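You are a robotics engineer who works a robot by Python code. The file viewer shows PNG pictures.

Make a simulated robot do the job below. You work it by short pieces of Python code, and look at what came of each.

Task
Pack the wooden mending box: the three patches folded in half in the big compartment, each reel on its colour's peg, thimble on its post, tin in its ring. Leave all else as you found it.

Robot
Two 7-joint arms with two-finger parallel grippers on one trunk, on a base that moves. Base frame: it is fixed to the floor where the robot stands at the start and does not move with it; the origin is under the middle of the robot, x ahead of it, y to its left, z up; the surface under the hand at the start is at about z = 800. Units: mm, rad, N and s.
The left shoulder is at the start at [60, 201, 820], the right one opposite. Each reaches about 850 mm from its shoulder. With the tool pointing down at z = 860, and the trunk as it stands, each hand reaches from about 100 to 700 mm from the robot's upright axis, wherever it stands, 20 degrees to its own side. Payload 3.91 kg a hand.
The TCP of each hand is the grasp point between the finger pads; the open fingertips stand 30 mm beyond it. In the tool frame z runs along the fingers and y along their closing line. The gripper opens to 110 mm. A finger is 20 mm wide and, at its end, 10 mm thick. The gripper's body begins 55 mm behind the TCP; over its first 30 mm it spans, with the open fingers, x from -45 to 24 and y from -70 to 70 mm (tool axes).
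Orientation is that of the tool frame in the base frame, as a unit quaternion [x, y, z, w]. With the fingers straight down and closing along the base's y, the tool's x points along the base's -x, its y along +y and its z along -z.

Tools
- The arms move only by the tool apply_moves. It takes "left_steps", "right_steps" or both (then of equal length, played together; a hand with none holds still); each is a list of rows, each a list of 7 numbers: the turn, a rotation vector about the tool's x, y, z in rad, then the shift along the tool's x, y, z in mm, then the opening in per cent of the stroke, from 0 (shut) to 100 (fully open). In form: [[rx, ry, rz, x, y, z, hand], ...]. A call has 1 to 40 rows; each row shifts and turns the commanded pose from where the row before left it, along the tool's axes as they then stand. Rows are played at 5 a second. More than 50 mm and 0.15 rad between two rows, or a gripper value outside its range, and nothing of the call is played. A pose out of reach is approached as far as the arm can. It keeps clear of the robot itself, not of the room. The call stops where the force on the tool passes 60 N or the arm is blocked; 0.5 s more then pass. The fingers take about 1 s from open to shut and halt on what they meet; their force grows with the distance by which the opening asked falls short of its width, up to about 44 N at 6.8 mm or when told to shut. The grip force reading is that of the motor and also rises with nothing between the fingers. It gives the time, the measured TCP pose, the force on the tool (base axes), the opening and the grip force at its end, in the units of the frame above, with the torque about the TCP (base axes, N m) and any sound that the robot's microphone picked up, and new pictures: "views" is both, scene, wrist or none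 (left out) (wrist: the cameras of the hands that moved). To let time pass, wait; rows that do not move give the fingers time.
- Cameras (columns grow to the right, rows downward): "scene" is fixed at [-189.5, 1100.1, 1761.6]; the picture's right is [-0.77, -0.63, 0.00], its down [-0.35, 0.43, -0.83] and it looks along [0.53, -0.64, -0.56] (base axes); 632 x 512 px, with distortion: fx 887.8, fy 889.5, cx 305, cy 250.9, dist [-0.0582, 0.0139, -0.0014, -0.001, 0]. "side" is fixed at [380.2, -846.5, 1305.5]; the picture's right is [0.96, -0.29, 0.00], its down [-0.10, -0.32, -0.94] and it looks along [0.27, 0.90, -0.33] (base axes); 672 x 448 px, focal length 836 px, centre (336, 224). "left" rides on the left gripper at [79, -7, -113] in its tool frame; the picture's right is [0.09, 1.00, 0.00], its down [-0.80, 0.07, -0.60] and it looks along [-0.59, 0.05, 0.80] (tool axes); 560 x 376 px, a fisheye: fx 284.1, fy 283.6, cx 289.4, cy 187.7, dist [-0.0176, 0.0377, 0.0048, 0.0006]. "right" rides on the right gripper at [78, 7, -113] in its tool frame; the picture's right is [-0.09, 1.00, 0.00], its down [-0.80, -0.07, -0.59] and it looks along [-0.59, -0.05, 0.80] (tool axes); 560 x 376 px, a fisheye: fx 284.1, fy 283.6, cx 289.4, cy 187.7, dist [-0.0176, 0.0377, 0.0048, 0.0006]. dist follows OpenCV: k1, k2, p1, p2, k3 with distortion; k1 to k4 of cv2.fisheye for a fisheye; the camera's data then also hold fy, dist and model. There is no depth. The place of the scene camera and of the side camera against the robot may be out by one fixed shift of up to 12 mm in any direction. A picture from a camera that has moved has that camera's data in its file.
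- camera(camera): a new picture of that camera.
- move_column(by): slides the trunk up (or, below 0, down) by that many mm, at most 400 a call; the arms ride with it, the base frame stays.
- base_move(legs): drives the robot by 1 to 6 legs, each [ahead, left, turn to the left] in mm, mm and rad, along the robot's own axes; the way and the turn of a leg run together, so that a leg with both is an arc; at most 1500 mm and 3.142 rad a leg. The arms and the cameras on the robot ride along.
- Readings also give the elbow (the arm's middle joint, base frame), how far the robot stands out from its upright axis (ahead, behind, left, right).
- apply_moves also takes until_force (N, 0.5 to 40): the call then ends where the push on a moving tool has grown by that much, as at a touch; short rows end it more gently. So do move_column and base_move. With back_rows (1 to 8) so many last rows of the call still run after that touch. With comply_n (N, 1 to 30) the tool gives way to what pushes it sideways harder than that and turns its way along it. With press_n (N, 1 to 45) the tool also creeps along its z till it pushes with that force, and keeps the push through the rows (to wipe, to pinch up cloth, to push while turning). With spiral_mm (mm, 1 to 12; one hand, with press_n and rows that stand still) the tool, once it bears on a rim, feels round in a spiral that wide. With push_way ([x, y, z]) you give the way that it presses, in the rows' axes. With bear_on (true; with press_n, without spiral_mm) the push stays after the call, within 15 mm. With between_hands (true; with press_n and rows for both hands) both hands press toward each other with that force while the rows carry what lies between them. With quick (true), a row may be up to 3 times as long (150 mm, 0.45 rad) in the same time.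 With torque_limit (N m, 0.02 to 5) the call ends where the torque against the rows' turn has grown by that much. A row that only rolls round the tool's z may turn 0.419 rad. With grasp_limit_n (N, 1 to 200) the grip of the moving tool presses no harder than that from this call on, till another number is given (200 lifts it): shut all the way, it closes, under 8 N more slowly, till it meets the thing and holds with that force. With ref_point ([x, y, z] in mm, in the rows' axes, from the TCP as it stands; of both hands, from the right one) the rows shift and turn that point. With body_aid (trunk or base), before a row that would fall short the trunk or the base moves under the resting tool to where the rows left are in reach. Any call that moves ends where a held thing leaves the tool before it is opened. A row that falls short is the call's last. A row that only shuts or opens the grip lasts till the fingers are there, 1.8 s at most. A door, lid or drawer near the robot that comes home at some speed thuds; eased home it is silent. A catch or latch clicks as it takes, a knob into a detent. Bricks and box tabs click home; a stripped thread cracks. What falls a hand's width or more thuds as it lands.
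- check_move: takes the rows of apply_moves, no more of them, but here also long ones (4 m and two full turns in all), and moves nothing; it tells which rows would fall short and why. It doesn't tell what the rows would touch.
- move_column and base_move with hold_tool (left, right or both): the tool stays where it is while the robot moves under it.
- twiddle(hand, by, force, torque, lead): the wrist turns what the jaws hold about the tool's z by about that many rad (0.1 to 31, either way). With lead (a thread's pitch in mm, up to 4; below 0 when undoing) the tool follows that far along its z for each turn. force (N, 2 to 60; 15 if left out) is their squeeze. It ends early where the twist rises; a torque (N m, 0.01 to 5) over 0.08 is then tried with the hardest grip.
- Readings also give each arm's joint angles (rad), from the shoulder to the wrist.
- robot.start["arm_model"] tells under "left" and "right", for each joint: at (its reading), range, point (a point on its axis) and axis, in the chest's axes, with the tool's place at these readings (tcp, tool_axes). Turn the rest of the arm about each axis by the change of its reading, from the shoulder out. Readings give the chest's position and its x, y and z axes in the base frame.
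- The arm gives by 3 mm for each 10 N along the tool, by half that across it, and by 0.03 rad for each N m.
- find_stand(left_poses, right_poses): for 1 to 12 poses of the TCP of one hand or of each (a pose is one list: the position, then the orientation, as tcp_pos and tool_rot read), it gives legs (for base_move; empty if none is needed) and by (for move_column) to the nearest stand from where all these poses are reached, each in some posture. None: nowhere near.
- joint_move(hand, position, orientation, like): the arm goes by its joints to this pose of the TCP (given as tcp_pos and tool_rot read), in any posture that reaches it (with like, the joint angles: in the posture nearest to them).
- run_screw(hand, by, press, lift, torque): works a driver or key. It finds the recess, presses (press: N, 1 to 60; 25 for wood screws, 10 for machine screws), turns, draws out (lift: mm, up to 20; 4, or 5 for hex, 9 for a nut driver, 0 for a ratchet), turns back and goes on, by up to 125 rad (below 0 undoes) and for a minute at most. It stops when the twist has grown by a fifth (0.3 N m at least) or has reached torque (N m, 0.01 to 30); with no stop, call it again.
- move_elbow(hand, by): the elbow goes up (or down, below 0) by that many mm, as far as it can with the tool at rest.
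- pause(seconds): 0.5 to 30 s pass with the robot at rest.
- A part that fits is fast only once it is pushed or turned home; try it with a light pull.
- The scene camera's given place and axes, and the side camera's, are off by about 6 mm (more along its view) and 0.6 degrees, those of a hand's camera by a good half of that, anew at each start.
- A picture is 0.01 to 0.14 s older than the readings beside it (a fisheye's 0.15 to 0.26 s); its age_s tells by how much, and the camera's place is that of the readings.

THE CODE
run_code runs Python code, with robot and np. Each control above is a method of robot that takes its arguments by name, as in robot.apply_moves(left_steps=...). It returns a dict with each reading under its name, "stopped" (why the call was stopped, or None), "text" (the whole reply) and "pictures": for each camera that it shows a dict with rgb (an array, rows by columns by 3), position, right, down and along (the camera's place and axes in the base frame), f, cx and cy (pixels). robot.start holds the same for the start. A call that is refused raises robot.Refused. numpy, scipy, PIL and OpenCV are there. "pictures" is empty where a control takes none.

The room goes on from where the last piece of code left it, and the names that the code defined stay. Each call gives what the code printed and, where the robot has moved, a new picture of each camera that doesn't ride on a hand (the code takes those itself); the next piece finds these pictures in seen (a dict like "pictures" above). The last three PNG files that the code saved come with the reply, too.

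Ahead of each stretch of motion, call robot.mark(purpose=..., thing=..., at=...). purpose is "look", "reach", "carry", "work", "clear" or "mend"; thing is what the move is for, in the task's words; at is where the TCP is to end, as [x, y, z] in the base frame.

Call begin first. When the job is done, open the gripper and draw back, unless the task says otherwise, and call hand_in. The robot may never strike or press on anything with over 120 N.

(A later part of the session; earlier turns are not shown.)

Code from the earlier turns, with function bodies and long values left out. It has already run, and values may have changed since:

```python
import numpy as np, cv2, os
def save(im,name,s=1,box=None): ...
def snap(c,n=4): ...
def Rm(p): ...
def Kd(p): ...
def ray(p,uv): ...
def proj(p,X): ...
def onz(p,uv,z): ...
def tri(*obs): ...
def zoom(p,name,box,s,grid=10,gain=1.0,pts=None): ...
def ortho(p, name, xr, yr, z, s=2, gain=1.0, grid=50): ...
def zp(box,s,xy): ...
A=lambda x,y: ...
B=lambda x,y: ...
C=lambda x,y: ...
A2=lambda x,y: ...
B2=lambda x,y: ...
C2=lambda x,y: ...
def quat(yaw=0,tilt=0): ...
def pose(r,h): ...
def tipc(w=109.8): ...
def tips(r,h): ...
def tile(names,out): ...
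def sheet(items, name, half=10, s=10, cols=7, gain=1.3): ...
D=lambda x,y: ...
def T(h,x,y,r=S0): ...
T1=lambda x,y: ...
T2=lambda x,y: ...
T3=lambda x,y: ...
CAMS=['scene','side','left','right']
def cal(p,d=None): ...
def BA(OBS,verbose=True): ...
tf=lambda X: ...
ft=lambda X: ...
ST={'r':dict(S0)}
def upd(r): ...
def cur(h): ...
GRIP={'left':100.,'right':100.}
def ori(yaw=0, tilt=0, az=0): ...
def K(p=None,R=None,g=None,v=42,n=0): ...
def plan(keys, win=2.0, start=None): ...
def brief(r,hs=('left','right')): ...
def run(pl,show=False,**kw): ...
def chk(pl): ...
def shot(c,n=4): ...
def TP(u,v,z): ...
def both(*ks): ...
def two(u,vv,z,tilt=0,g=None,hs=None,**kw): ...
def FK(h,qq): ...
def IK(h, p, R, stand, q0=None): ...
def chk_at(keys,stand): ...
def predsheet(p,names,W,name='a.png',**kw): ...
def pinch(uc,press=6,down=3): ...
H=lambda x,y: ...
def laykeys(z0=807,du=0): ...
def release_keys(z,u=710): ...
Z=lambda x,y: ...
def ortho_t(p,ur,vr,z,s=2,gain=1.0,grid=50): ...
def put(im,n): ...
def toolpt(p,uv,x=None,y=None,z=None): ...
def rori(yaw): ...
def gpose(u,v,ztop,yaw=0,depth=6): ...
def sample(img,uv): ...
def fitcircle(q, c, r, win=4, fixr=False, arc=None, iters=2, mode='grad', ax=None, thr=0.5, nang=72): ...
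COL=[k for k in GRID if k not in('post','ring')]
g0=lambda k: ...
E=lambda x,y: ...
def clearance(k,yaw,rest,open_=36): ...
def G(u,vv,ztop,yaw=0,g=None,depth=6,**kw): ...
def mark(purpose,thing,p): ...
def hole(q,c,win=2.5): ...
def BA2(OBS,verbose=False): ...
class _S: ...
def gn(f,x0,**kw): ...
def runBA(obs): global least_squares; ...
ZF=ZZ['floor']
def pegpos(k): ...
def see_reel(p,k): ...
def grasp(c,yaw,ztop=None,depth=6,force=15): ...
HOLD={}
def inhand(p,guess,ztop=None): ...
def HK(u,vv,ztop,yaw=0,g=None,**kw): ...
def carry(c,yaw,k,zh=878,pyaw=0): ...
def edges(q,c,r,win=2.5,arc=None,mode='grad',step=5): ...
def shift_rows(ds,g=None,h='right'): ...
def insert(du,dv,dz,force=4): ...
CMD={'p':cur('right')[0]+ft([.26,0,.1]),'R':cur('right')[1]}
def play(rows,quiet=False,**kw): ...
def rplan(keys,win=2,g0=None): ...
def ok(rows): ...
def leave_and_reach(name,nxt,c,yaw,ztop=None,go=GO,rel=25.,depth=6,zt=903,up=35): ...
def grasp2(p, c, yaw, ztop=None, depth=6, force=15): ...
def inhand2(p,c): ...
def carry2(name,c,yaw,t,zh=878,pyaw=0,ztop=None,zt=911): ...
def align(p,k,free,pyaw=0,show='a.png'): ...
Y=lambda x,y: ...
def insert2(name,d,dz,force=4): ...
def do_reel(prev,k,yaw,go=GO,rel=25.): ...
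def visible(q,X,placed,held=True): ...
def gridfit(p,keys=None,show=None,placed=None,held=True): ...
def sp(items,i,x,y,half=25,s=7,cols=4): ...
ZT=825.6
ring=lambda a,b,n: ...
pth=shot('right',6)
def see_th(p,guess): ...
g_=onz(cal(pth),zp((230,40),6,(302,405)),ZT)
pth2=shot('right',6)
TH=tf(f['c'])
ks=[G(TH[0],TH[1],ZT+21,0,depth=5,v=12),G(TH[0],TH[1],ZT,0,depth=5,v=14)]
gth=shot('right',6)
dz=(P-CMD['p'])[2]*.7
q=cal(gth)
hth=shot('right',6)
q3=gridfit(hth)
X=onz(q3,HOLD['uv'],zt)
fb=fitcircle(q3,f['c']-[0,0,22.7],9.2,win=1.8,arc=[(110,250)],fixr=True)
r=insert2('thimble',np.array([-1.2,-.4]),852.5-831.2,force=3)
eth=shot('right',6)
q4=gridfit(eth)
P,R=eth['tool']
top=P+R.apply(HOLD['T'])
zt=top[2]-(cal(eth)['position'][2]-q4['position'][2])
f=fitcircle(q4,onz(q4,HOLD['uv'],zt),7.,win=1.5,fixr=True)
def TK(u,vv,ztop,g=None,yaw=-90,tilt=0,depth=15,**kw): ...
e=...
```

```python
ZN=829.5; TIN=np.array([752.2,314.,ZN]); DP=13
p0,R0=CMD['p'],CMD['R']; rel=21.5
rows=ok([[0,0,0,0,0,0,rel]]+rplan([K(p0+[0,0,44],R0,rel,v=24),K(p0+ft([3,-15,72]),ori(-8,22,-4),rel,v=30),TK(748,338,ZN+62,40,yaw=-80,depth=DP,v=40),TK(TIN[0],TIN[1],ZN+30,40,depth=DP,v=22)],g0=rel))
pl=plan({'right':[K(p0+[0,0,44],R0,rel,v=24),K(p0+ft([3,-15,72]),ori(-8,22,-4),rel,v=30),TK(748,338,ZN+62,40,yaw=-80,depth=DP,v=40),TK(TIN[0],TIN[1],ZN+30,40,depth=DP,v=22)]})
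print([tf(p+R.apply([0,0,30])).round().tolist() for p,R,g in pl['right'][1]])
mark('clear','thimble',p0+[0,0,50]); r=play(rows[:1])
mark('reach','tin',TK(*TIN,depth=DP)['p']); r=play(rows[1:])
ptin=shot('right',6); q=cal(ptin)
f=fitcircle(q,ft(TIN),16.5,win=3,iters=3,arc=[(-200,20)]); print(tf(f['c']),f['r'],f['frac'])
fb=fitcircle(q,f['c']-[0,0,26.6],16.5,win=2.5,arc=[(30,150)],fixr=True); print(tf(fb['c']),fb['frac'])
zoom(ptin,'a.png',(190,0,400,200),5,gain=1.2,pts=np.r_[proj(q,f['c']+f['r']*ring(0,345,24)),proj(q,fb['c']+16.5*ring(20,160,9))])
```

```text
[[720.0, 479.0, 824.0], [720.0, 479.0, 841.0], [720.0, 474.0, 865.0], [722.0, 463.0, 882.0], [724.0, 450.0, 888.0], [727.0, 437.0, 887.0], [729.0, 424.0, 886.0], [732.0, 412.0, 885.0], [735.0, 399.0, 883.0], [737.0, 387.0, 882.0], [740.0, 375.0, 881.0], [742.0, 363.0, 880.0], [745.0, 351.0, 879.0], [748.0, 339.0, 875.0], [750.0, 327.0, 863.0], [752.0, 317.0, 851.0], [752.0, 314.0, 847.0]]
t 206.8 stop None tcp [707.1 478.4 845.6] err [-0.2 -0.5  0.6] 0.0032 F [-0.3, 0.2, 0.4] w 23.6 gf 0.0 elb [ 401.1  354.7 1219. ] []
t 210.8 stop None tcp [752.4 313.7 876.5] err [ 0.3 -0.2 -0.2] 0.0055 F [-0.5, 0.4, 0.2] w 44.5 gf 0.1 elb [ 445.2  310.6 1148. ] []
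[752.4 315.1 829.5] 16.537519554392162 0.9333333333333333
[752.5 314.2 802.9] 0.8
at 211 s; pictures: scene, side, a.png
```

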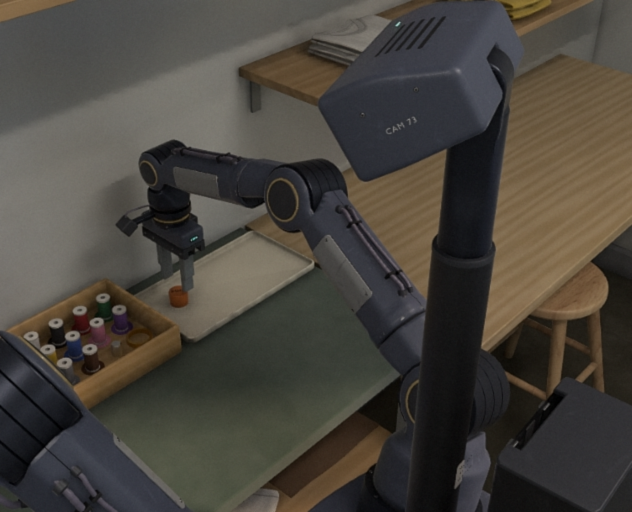

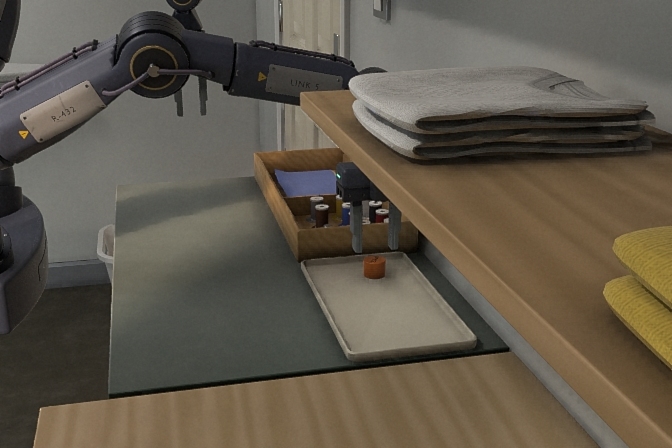

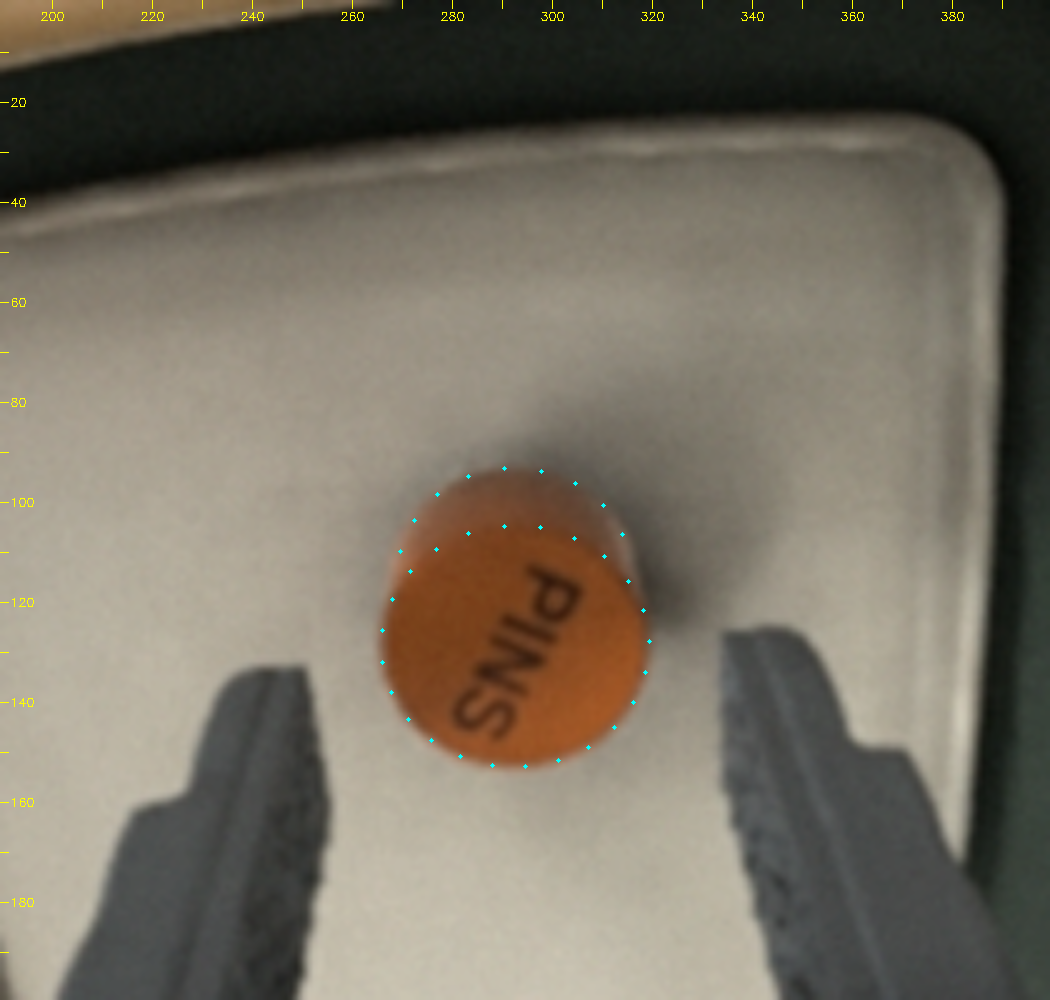

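```python
TIN=np.array([752.4,314.7,ZN]); e=CMD['p']-ptin['tool'][0]; e[2]=0
ks=[TK(TIN[0],TIN[1],ZN+15,depth=DP,v=16),TK(*TIN,depth=DP,v=16)]
for k in ks: k['p']=k['p']+e
r=play(rplan(ks,1.5)+[[0,0,0,0,0,0,0]],grasp_limit_n=15)
assert r['stopped'] is None and 30<r['right_gripper_width']<34.5
gt=shot('right',6); q=cal(gt); P,R=gt['tool']; dz=(P-CMD['p'])[2]*.7
f=fitcircle(q,TP(TIN[0],TIN[1],ZN+dz),16.5,win=2.5,arc=[(-140,-40)],fixr=True); fb=fitcircle(q,f['c']-[0,0,26.6],16.5,win=2.5,arc=[(35,145)],fixr=True)
print(tf(f['c']),f['frac'],tf(fb['c']),fb['frac']); 
zoom(gt,'t1.png',(230,90,360,210),5,gain=1.3,pts=np.r_[proj(q,f['c']+16.5*ring(0,345,24)),proj(q,fb['c']+16.5*ring(20,160,9))])
HOLD.update(T=R.inv().apply(f['c']-P),uv=f['uv'],uvb=fb['uv']); print(HOLD['T'])
assert np.linalg.norm(HOLD['T'][:2])<3
RT=ori(-90,0); HT=lambda u,vv,z,**kw: K(TP(u,vv,z)-RT.apply(HOLD['T']),RT,None,**kw)
t=pegpos('ring')
keys=[HT(TIN[0],TIN[1],868,v=26),HT(746,335,898,v=32),HT(722,413,898,v=36),HT(t[0],t[1],892,v=20),HT(t[0],t[1],851,v=20)]
rows=ok(rplan(keys)); mark('carry','tin',HT(t[0],t[1],835)['p']); r=play(rows)
ht=shot('right',6); zoom(ht,'t2.png',(170,0,420,210),4,gain=1.6); tile(['t1.png','t2.png'],'a.png')
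```

```text
t 213.5 stop None tcp [752.  315.1 847. ] err [-0.1  0.3  0.5] 0.0067 F [-0.3, 0.2, 0.1] w 32.7 gf 13.0 elb [ 448.1  310.8 1140. ] []
[752.4 315.1 829.8] 1.0 [752.3 314.2 803.2] 0.8695652173913043
[ 0.   0.3 17.2]
t 215.8 stop None tcp [716.9 431.4 868.1] err [ 0.6  0.1 -0.1] 0.0067 F [-0.6, 0.3, -0.1] w 32.7 gf 12.3 elb [ 430.   357.7 1181. ] []
at 216 s; pictures: scene, side, a.png
```

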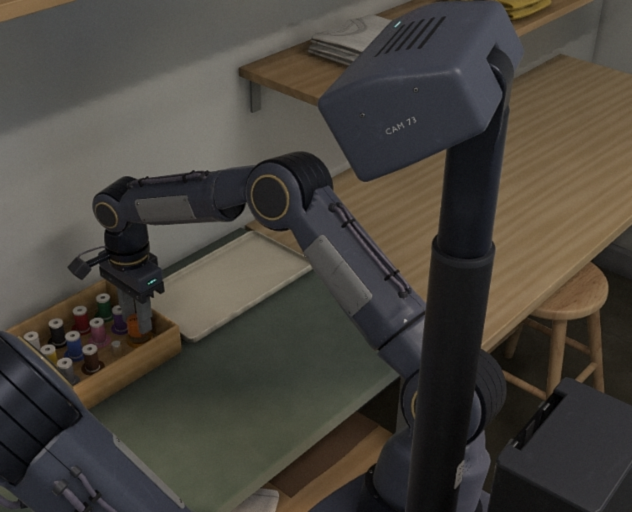

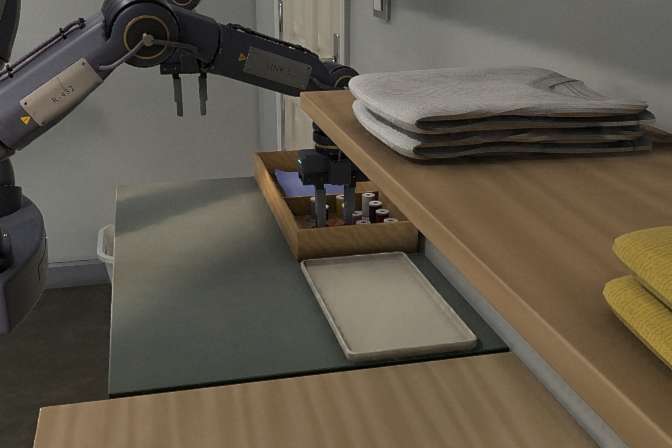

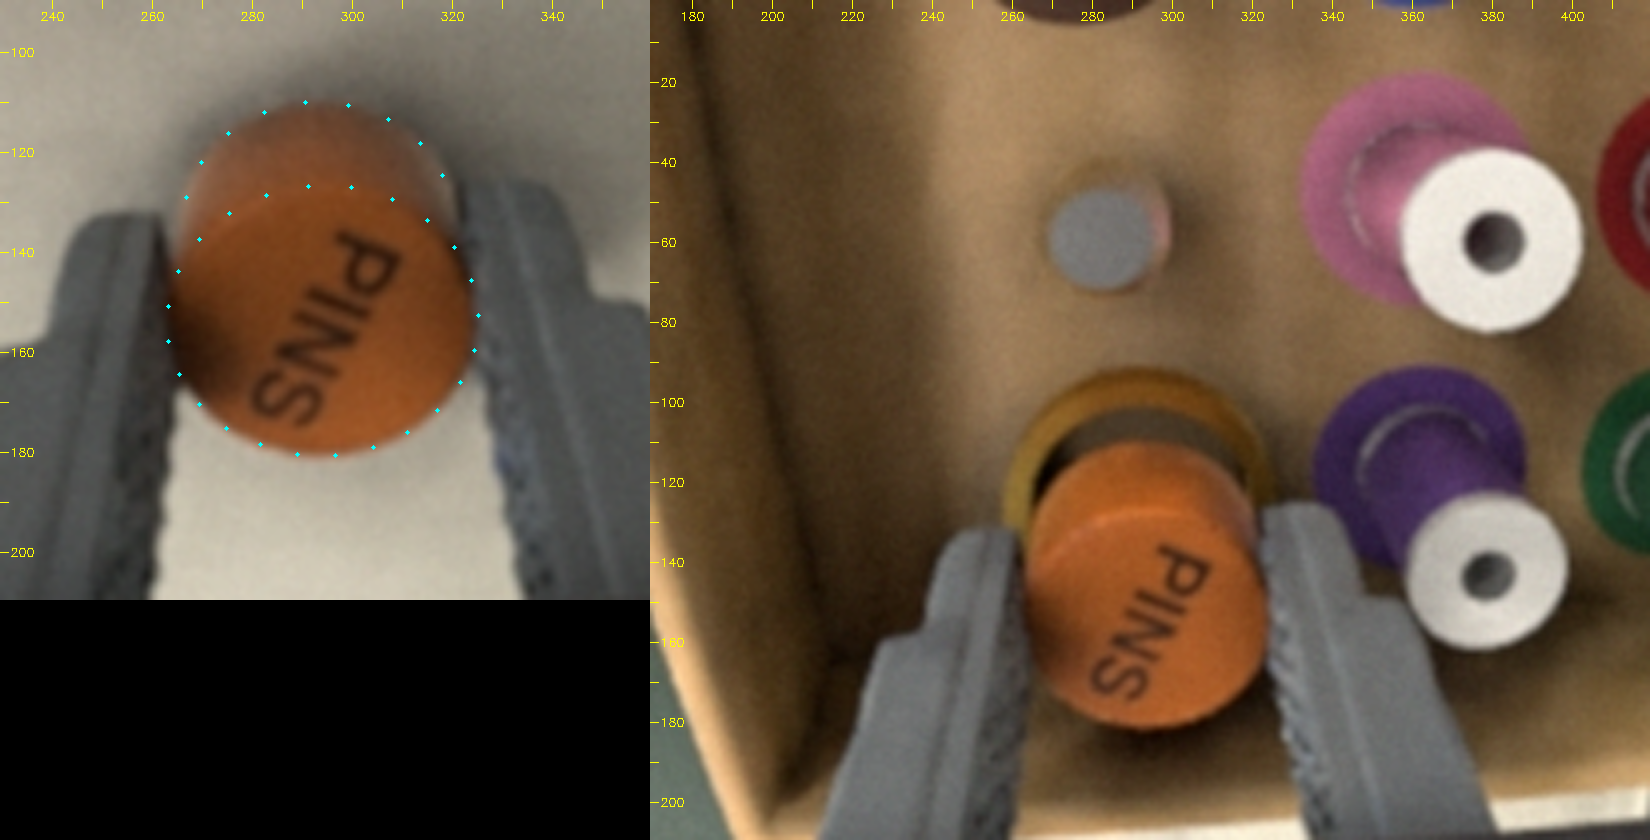

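```python
q5=gridfit(ht,show='b.png'); P,R=ht['tool']; top=P+R.apply(HOLD['T']); zt=top[2]-(cal(ht)['position'][2]-q5['position'][2])
f=fitcircle(q5,onz(q5,HOLD['uv'],zt),16.5,win=1.5,arc=[(-140,-40)],fixr=True); fb=fitcircle(q5,f['c']-[0,0,26.6],16.5,win=2,arc=[(35,145)],fixr=True)
fr=fitcircle(q5,TP(*pegpos('ring'),817.5),17.75,win=1.8,arc=[(30,160)],fixr=True)
fo=fitcircle(q5,TP(*pegpos('ring'),808.1),21.9,win=1.8,arc=[(40,140)],fixr=True)
print('top',tf(f['c']),f['frac'],'bottom',tf(fb['c']),fb['frac'],'ring',tf(fr['c']),fr['frac'],'ring foot',tf(fo['c']),pegpos('ring'))
fth=fitcircle(q5,TP(*pegpos('post'),830.8),7,win=2.5,iters=3); print('thimble',tf(fth['c']),fth['r'],fth['frac'],pegpos('post'))
zoom(ht,'a.png',(240,70,350,200),7,gain=1.6,pts=np.r_[proj(q5,fb['c']+16.5*ring(20,160,9)),proj(q5,fr['c']+17.75*ring(20,160,9)),proj(q5,f['c']+16.5*ring(0,345,24))])
```

```text
grid seen at [0.57, -0.5, -1.15] rot [-5.1, -5.4, 0.1] inl 175 of 189 ['brown', 'black', 'pink', 'red', 'purple', 'green']
top [717.1 430.4 852. ] 1.0 bottom [716.9 430.4 825.4] 0.9130434782608695 ring [716.9 431.8 817.5] 1.0 ring foot [716.5 431.2 808.1] [716.5 431.3]
thimble [715.6 478.5 830.8] 6.903991781294167 0.8611111111111112 [716.3 479. ]
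at 216 s; pictures: b.png, a.png
```

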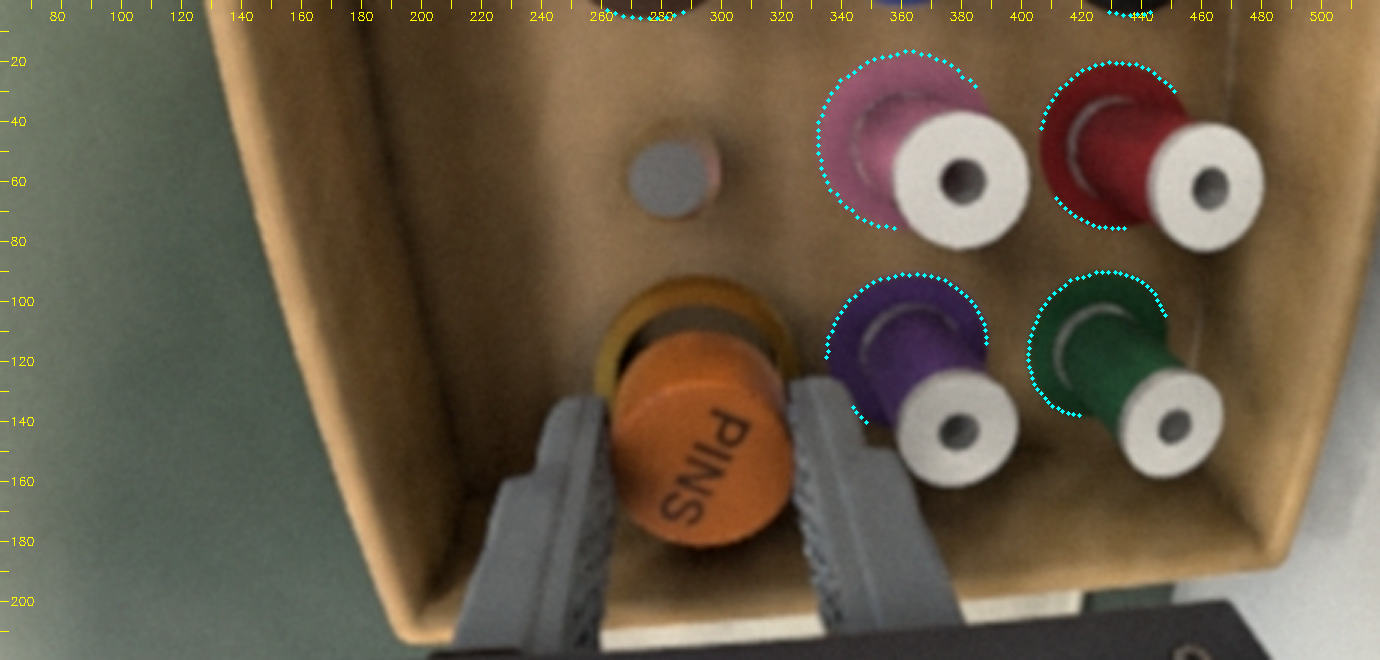

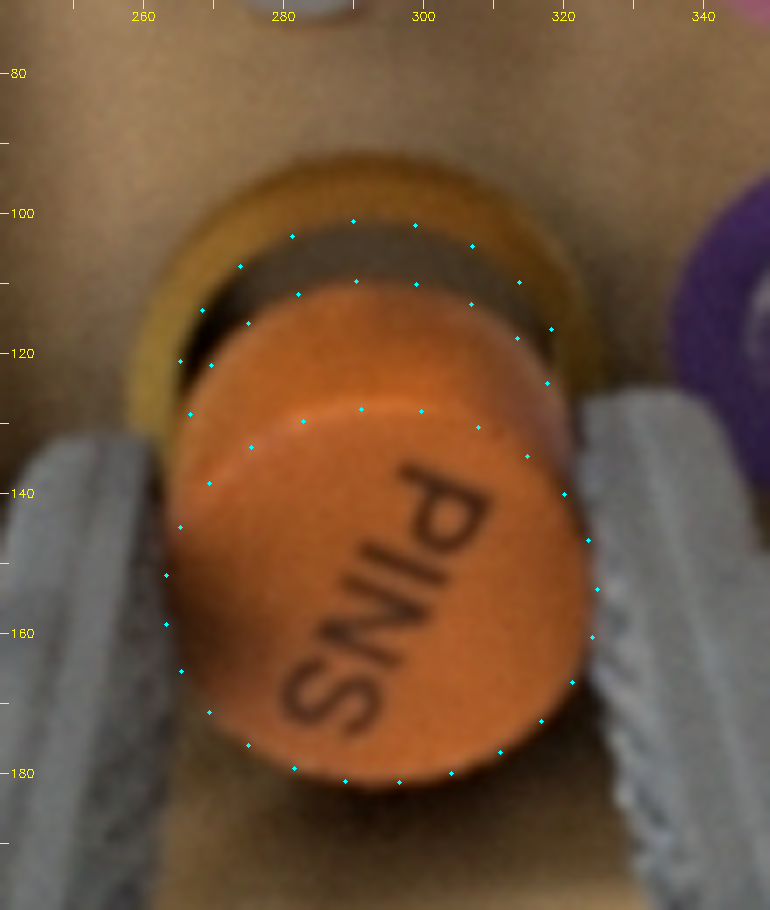

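```python
r=insert2('tin',np.array([-.3,1.1]),16.8,force=3)
et=shot('right',6); q6=gridfit(et); P,R=et['tool']; top=P+R.apply(HOLD['T']); zt=top[2]-(cal(et)['position'][2]-q6['position'][2])
f=fitcircle(q6,onz(q6,HOLD['uv'],zt),16.5,win=1.5,arc=[(-140,-40)],fixr=True); print(tf(f['c']),f['uv'],HOLD['uv'])
zoom(et,'a.png',(200,40,420,210),5,gain=1.6)
```

```text
t 217.3 stop None tcp [716.1 432.3 851.6] err [ 0.  -0.2  0.2] 0.005 F [-0.4, 0.1, 0.0] w 32.7 gf 12.0 elb [ 433.9  358.9 1175. ] []
grid seen at [0.46, -0.5, -0.5] rot [-4.5, -4.5, 0.6] inl 171 of 188 ['brown', 'black', 'pink', 'red', 'purple', 'green']
[716.4 431.5 834.9] [294. 156.] [294.1 155.1]
at 217 s; pictures: scene, side, a.png
```

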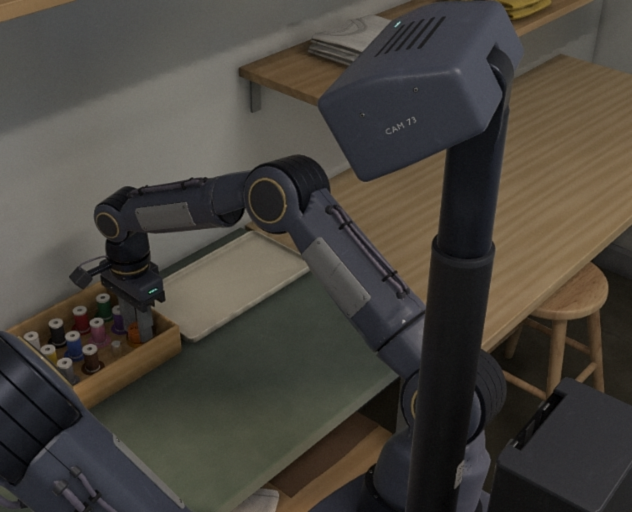

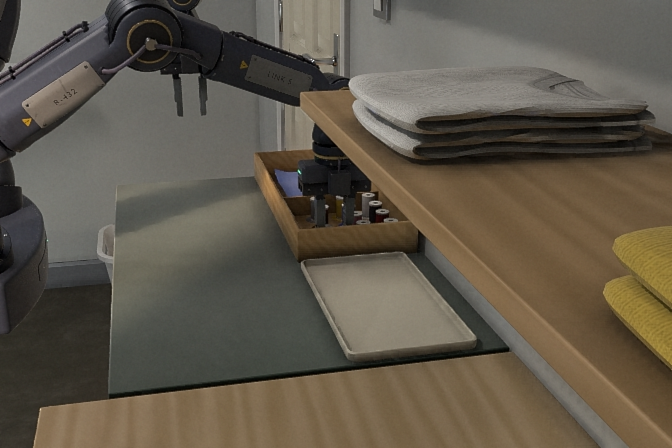

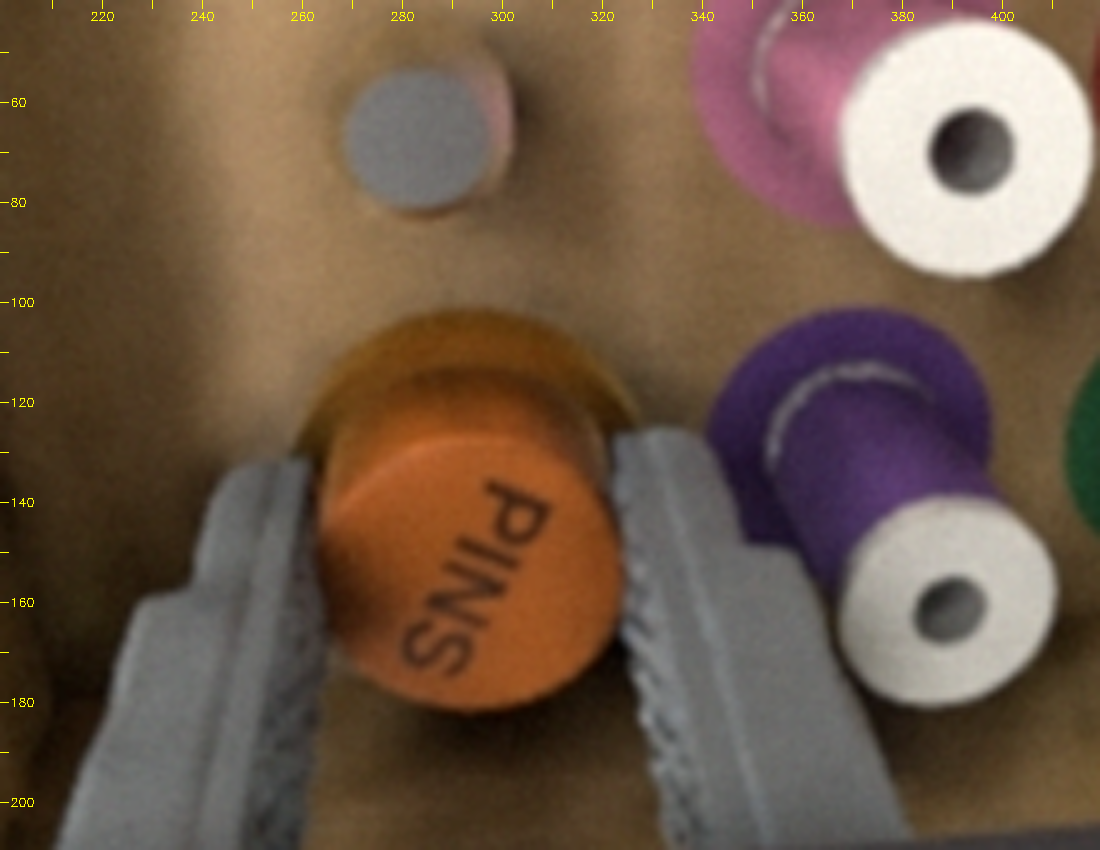

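```python
p0,R0=CMD['p'],CMD['R']; rel=35.
end=TP(590,545,1010)
rows=rplan([K(p0+[0,0,58],R0,rel,v=24),K(p0+ft([-25,20,115]),R0,60,v=36),K(end,R0,100,v=38)],g0=rel)
ok([[0,0,0,0,0,0,rel]]+rows)
mark('clear','tin',end); r=play([[0,0,0,0,0,0,rel]])
gl=np.linspace(GRIP['left'],100,len(rows))
r=upd(robot.apply_moves(right_steps=rows,left_steps=[[0,0,0,0,0,0,float(g)] for g in gl])); brief(r)
F={c:shot(c,8) for c in CAMS}
save(np.clip(F['right']['rgb']*1.3,0,255).astype(np.uint8),'a.png',2.4)
zoom(F['scene'],'b.png',(0,225,330,450),4,gain=1.4,grid=0)
put(np.hstack([ortho_t(cal(F['left']),(630,870),(590,910),815,2.6,1.4),cv2.resize(np.clip(F['side']['rgb'][130:370,240:490]*1.4,0,255).astype(np.uint8),(650,624),interpolation=cv2.INTER_CUBIC)]),'c.png')
```

```text
t 217.8 stop None tcp [715.9 432.3 851.6] err [-0.2 -0.   0.2] 0.0037 F [-0.4, 0.3, 0.2] w 38.4 gf 0.1 elb [ 433.9  358.9 1175. ] []
t 220.4 stopped: None
  left tf [519.9 831.7 985. ] F [-0.2, 0.1, -0.4] T [-0.01, -0.03, 0.0] w 109.8 gf 0.1 q [0.082, 0.354, 0.183, 1.618, -0.431, 1.234, -1.391] elb [286.0, 869.0, 1292.0]
  right tf [ 589.4  544.7 1010. ] F [-0.2, 0.0, 0.0] T [0.02, -0.04, -0.01] w 109.8 gf 0.1 q [-0.503, 0.681, -0.086, 1.255, -0.265, 1.363, 2.149] elb [355.0, 354.0, 1280.0]
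at 220 s; pictures: scene, side, a.png, b.png, c.png
```

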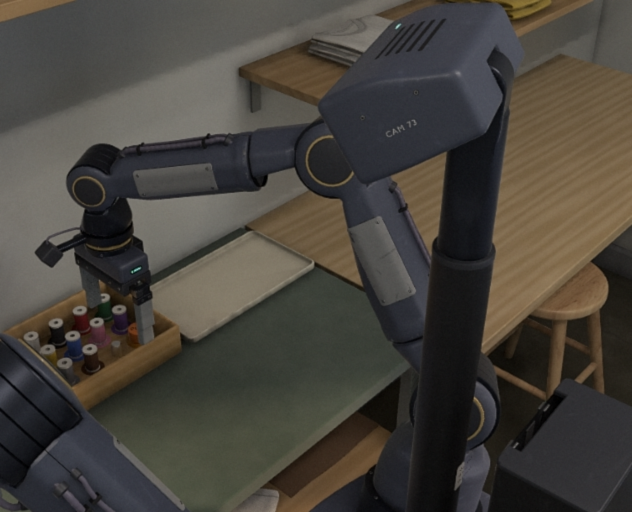

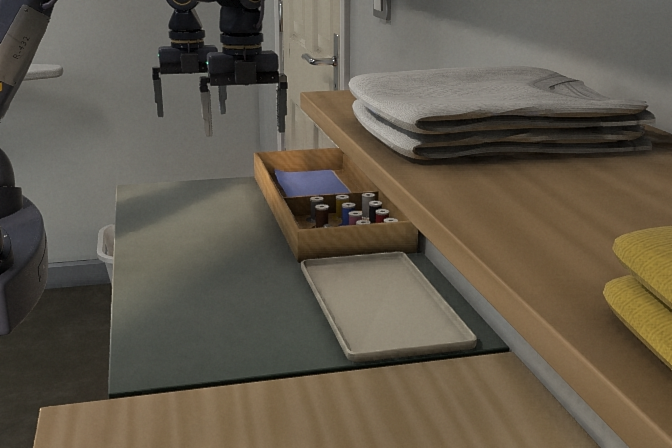

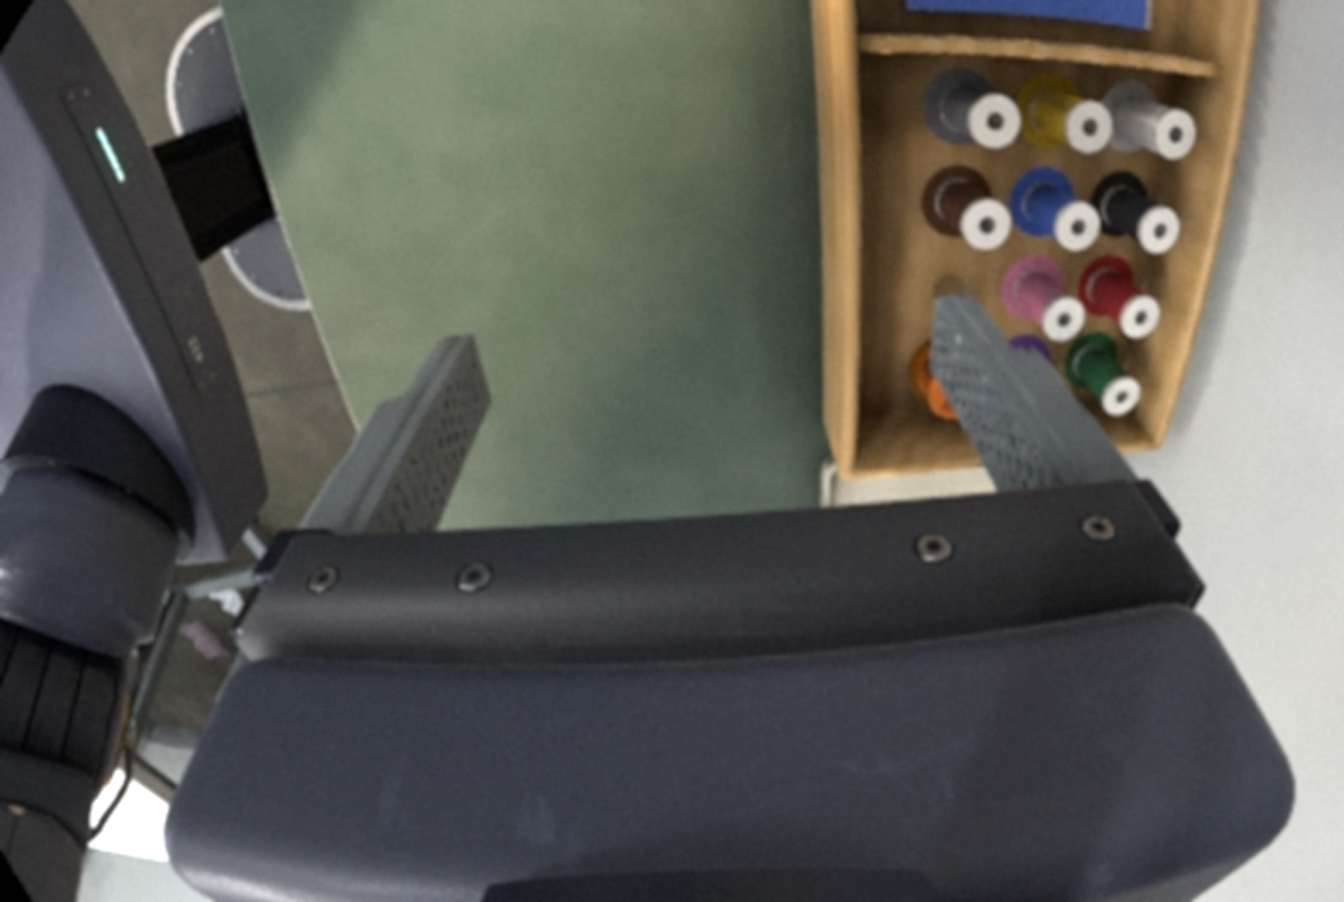

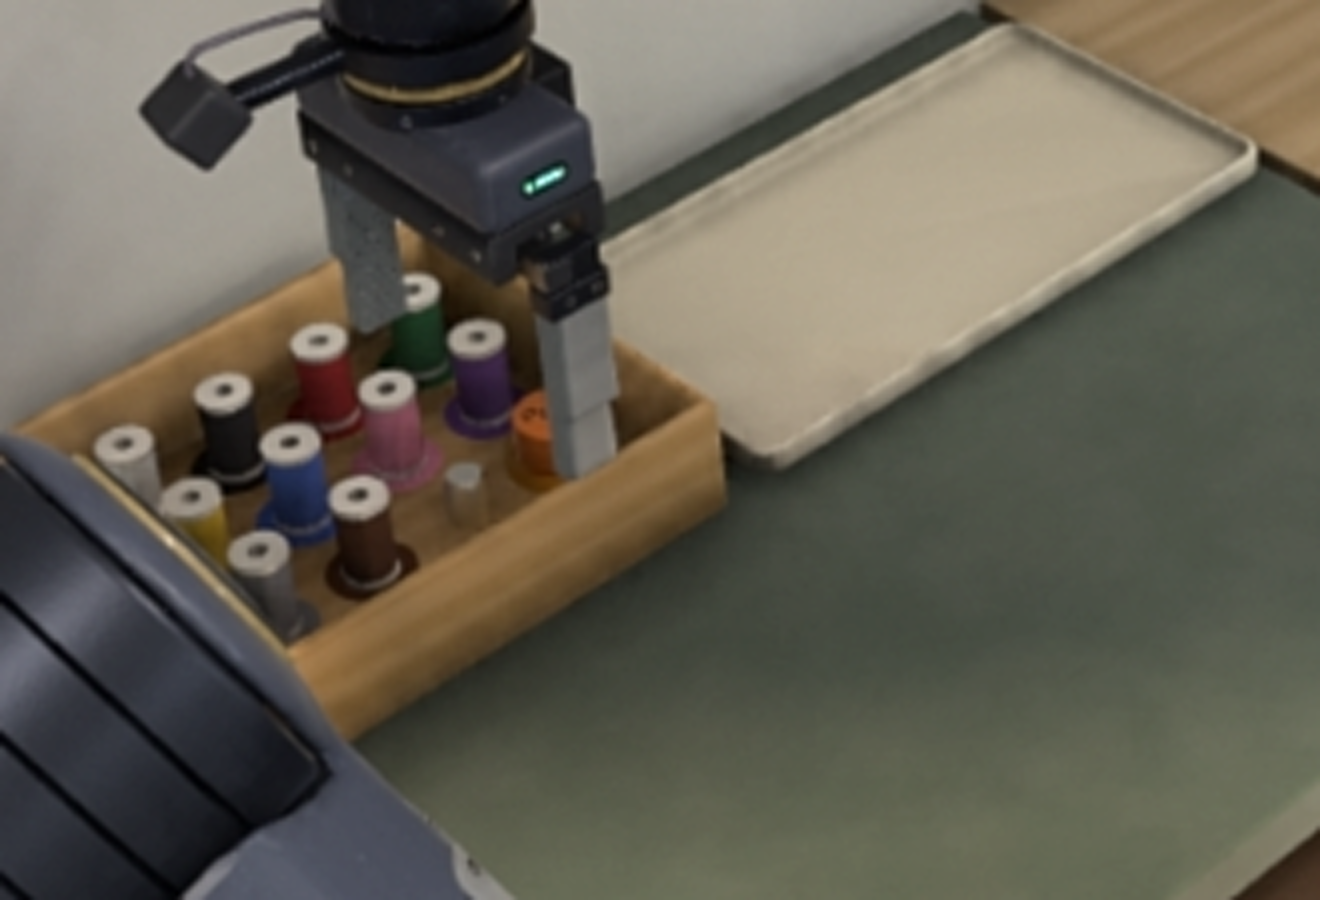

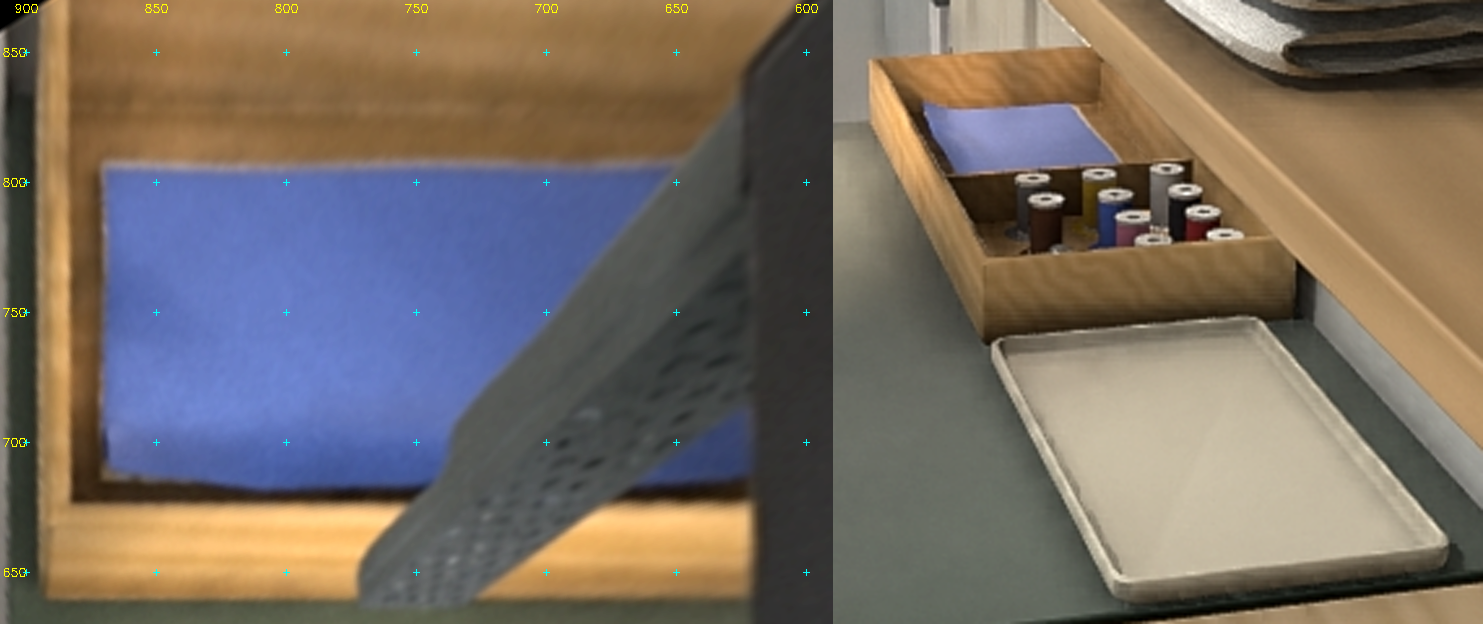

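```python
qF=cal(F['right']); sF=cal(F['scene'])
for k in COL:
    X=TP(*pegpos(k),848.6); a=hole(qF,X,3); 
    if a and a['frac']>.7: print(k,(tf(a['c'])[:2]-pegpos(k)).round(1).tolist(),round(a['r'],1))
pts=[TP(*pegpos(k),848.6) for k in COL]+[TP(*pegpos('post'),830.8),TP(*pegpos('ring'),834.7)]
zoom(F['scene'],'a.png',(10,280,190,400),7,gain=1.6,grid=0,pts=proj(sF,pts))
```

```text
grey [-1.3, 2.0] 3.6
yellow [-2.7, 1.5] 3.5
white [-2.6, 1.5] 3.5
brown [-2.5, 2.9] 3.5
blue [-3.1, 2.3] 3.4
black [-2.9, 1.7] 3.5
pink [-3.4, 2.5] 3.3
red [-4.1, 2.7] 3.3
green [-4.0, 2.6] 3.3
at 220 s; pictures: a.png
```

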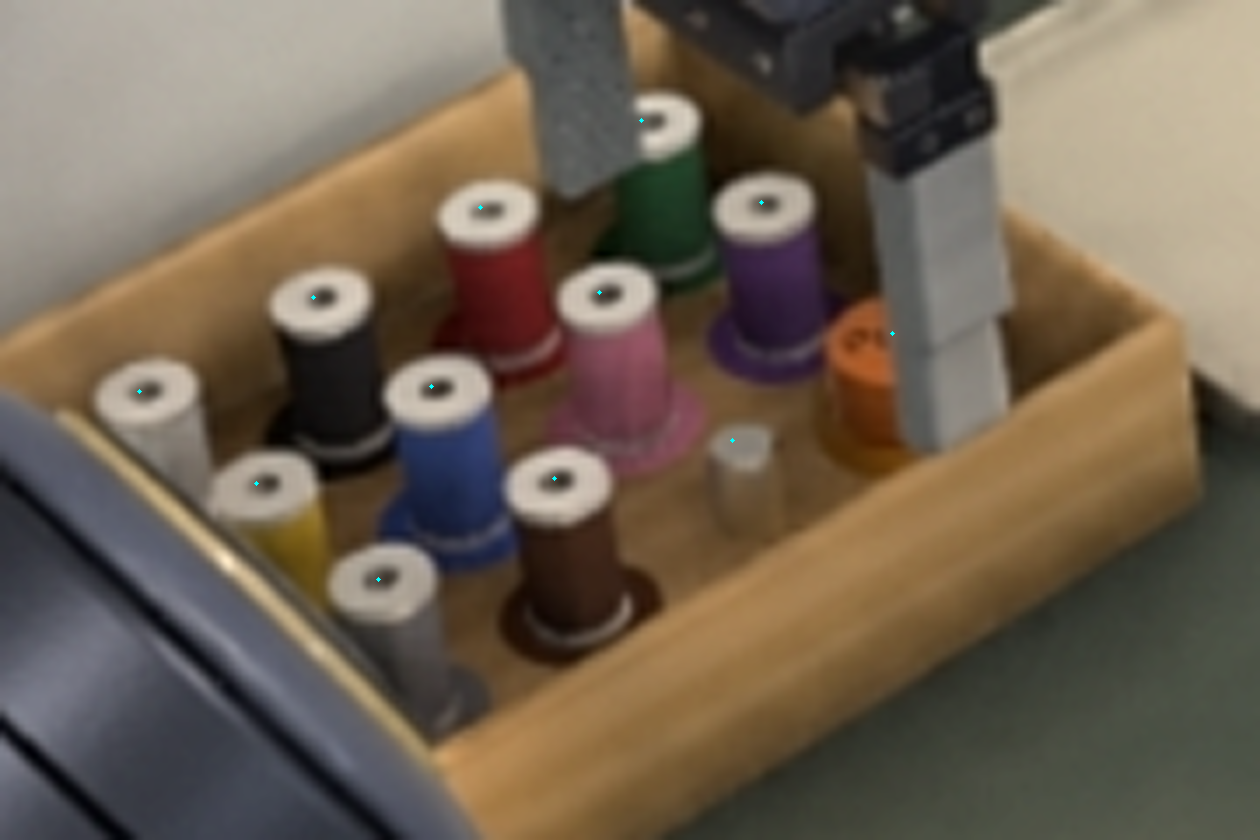

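Request:
hand_in()

```text
Handed in.
```

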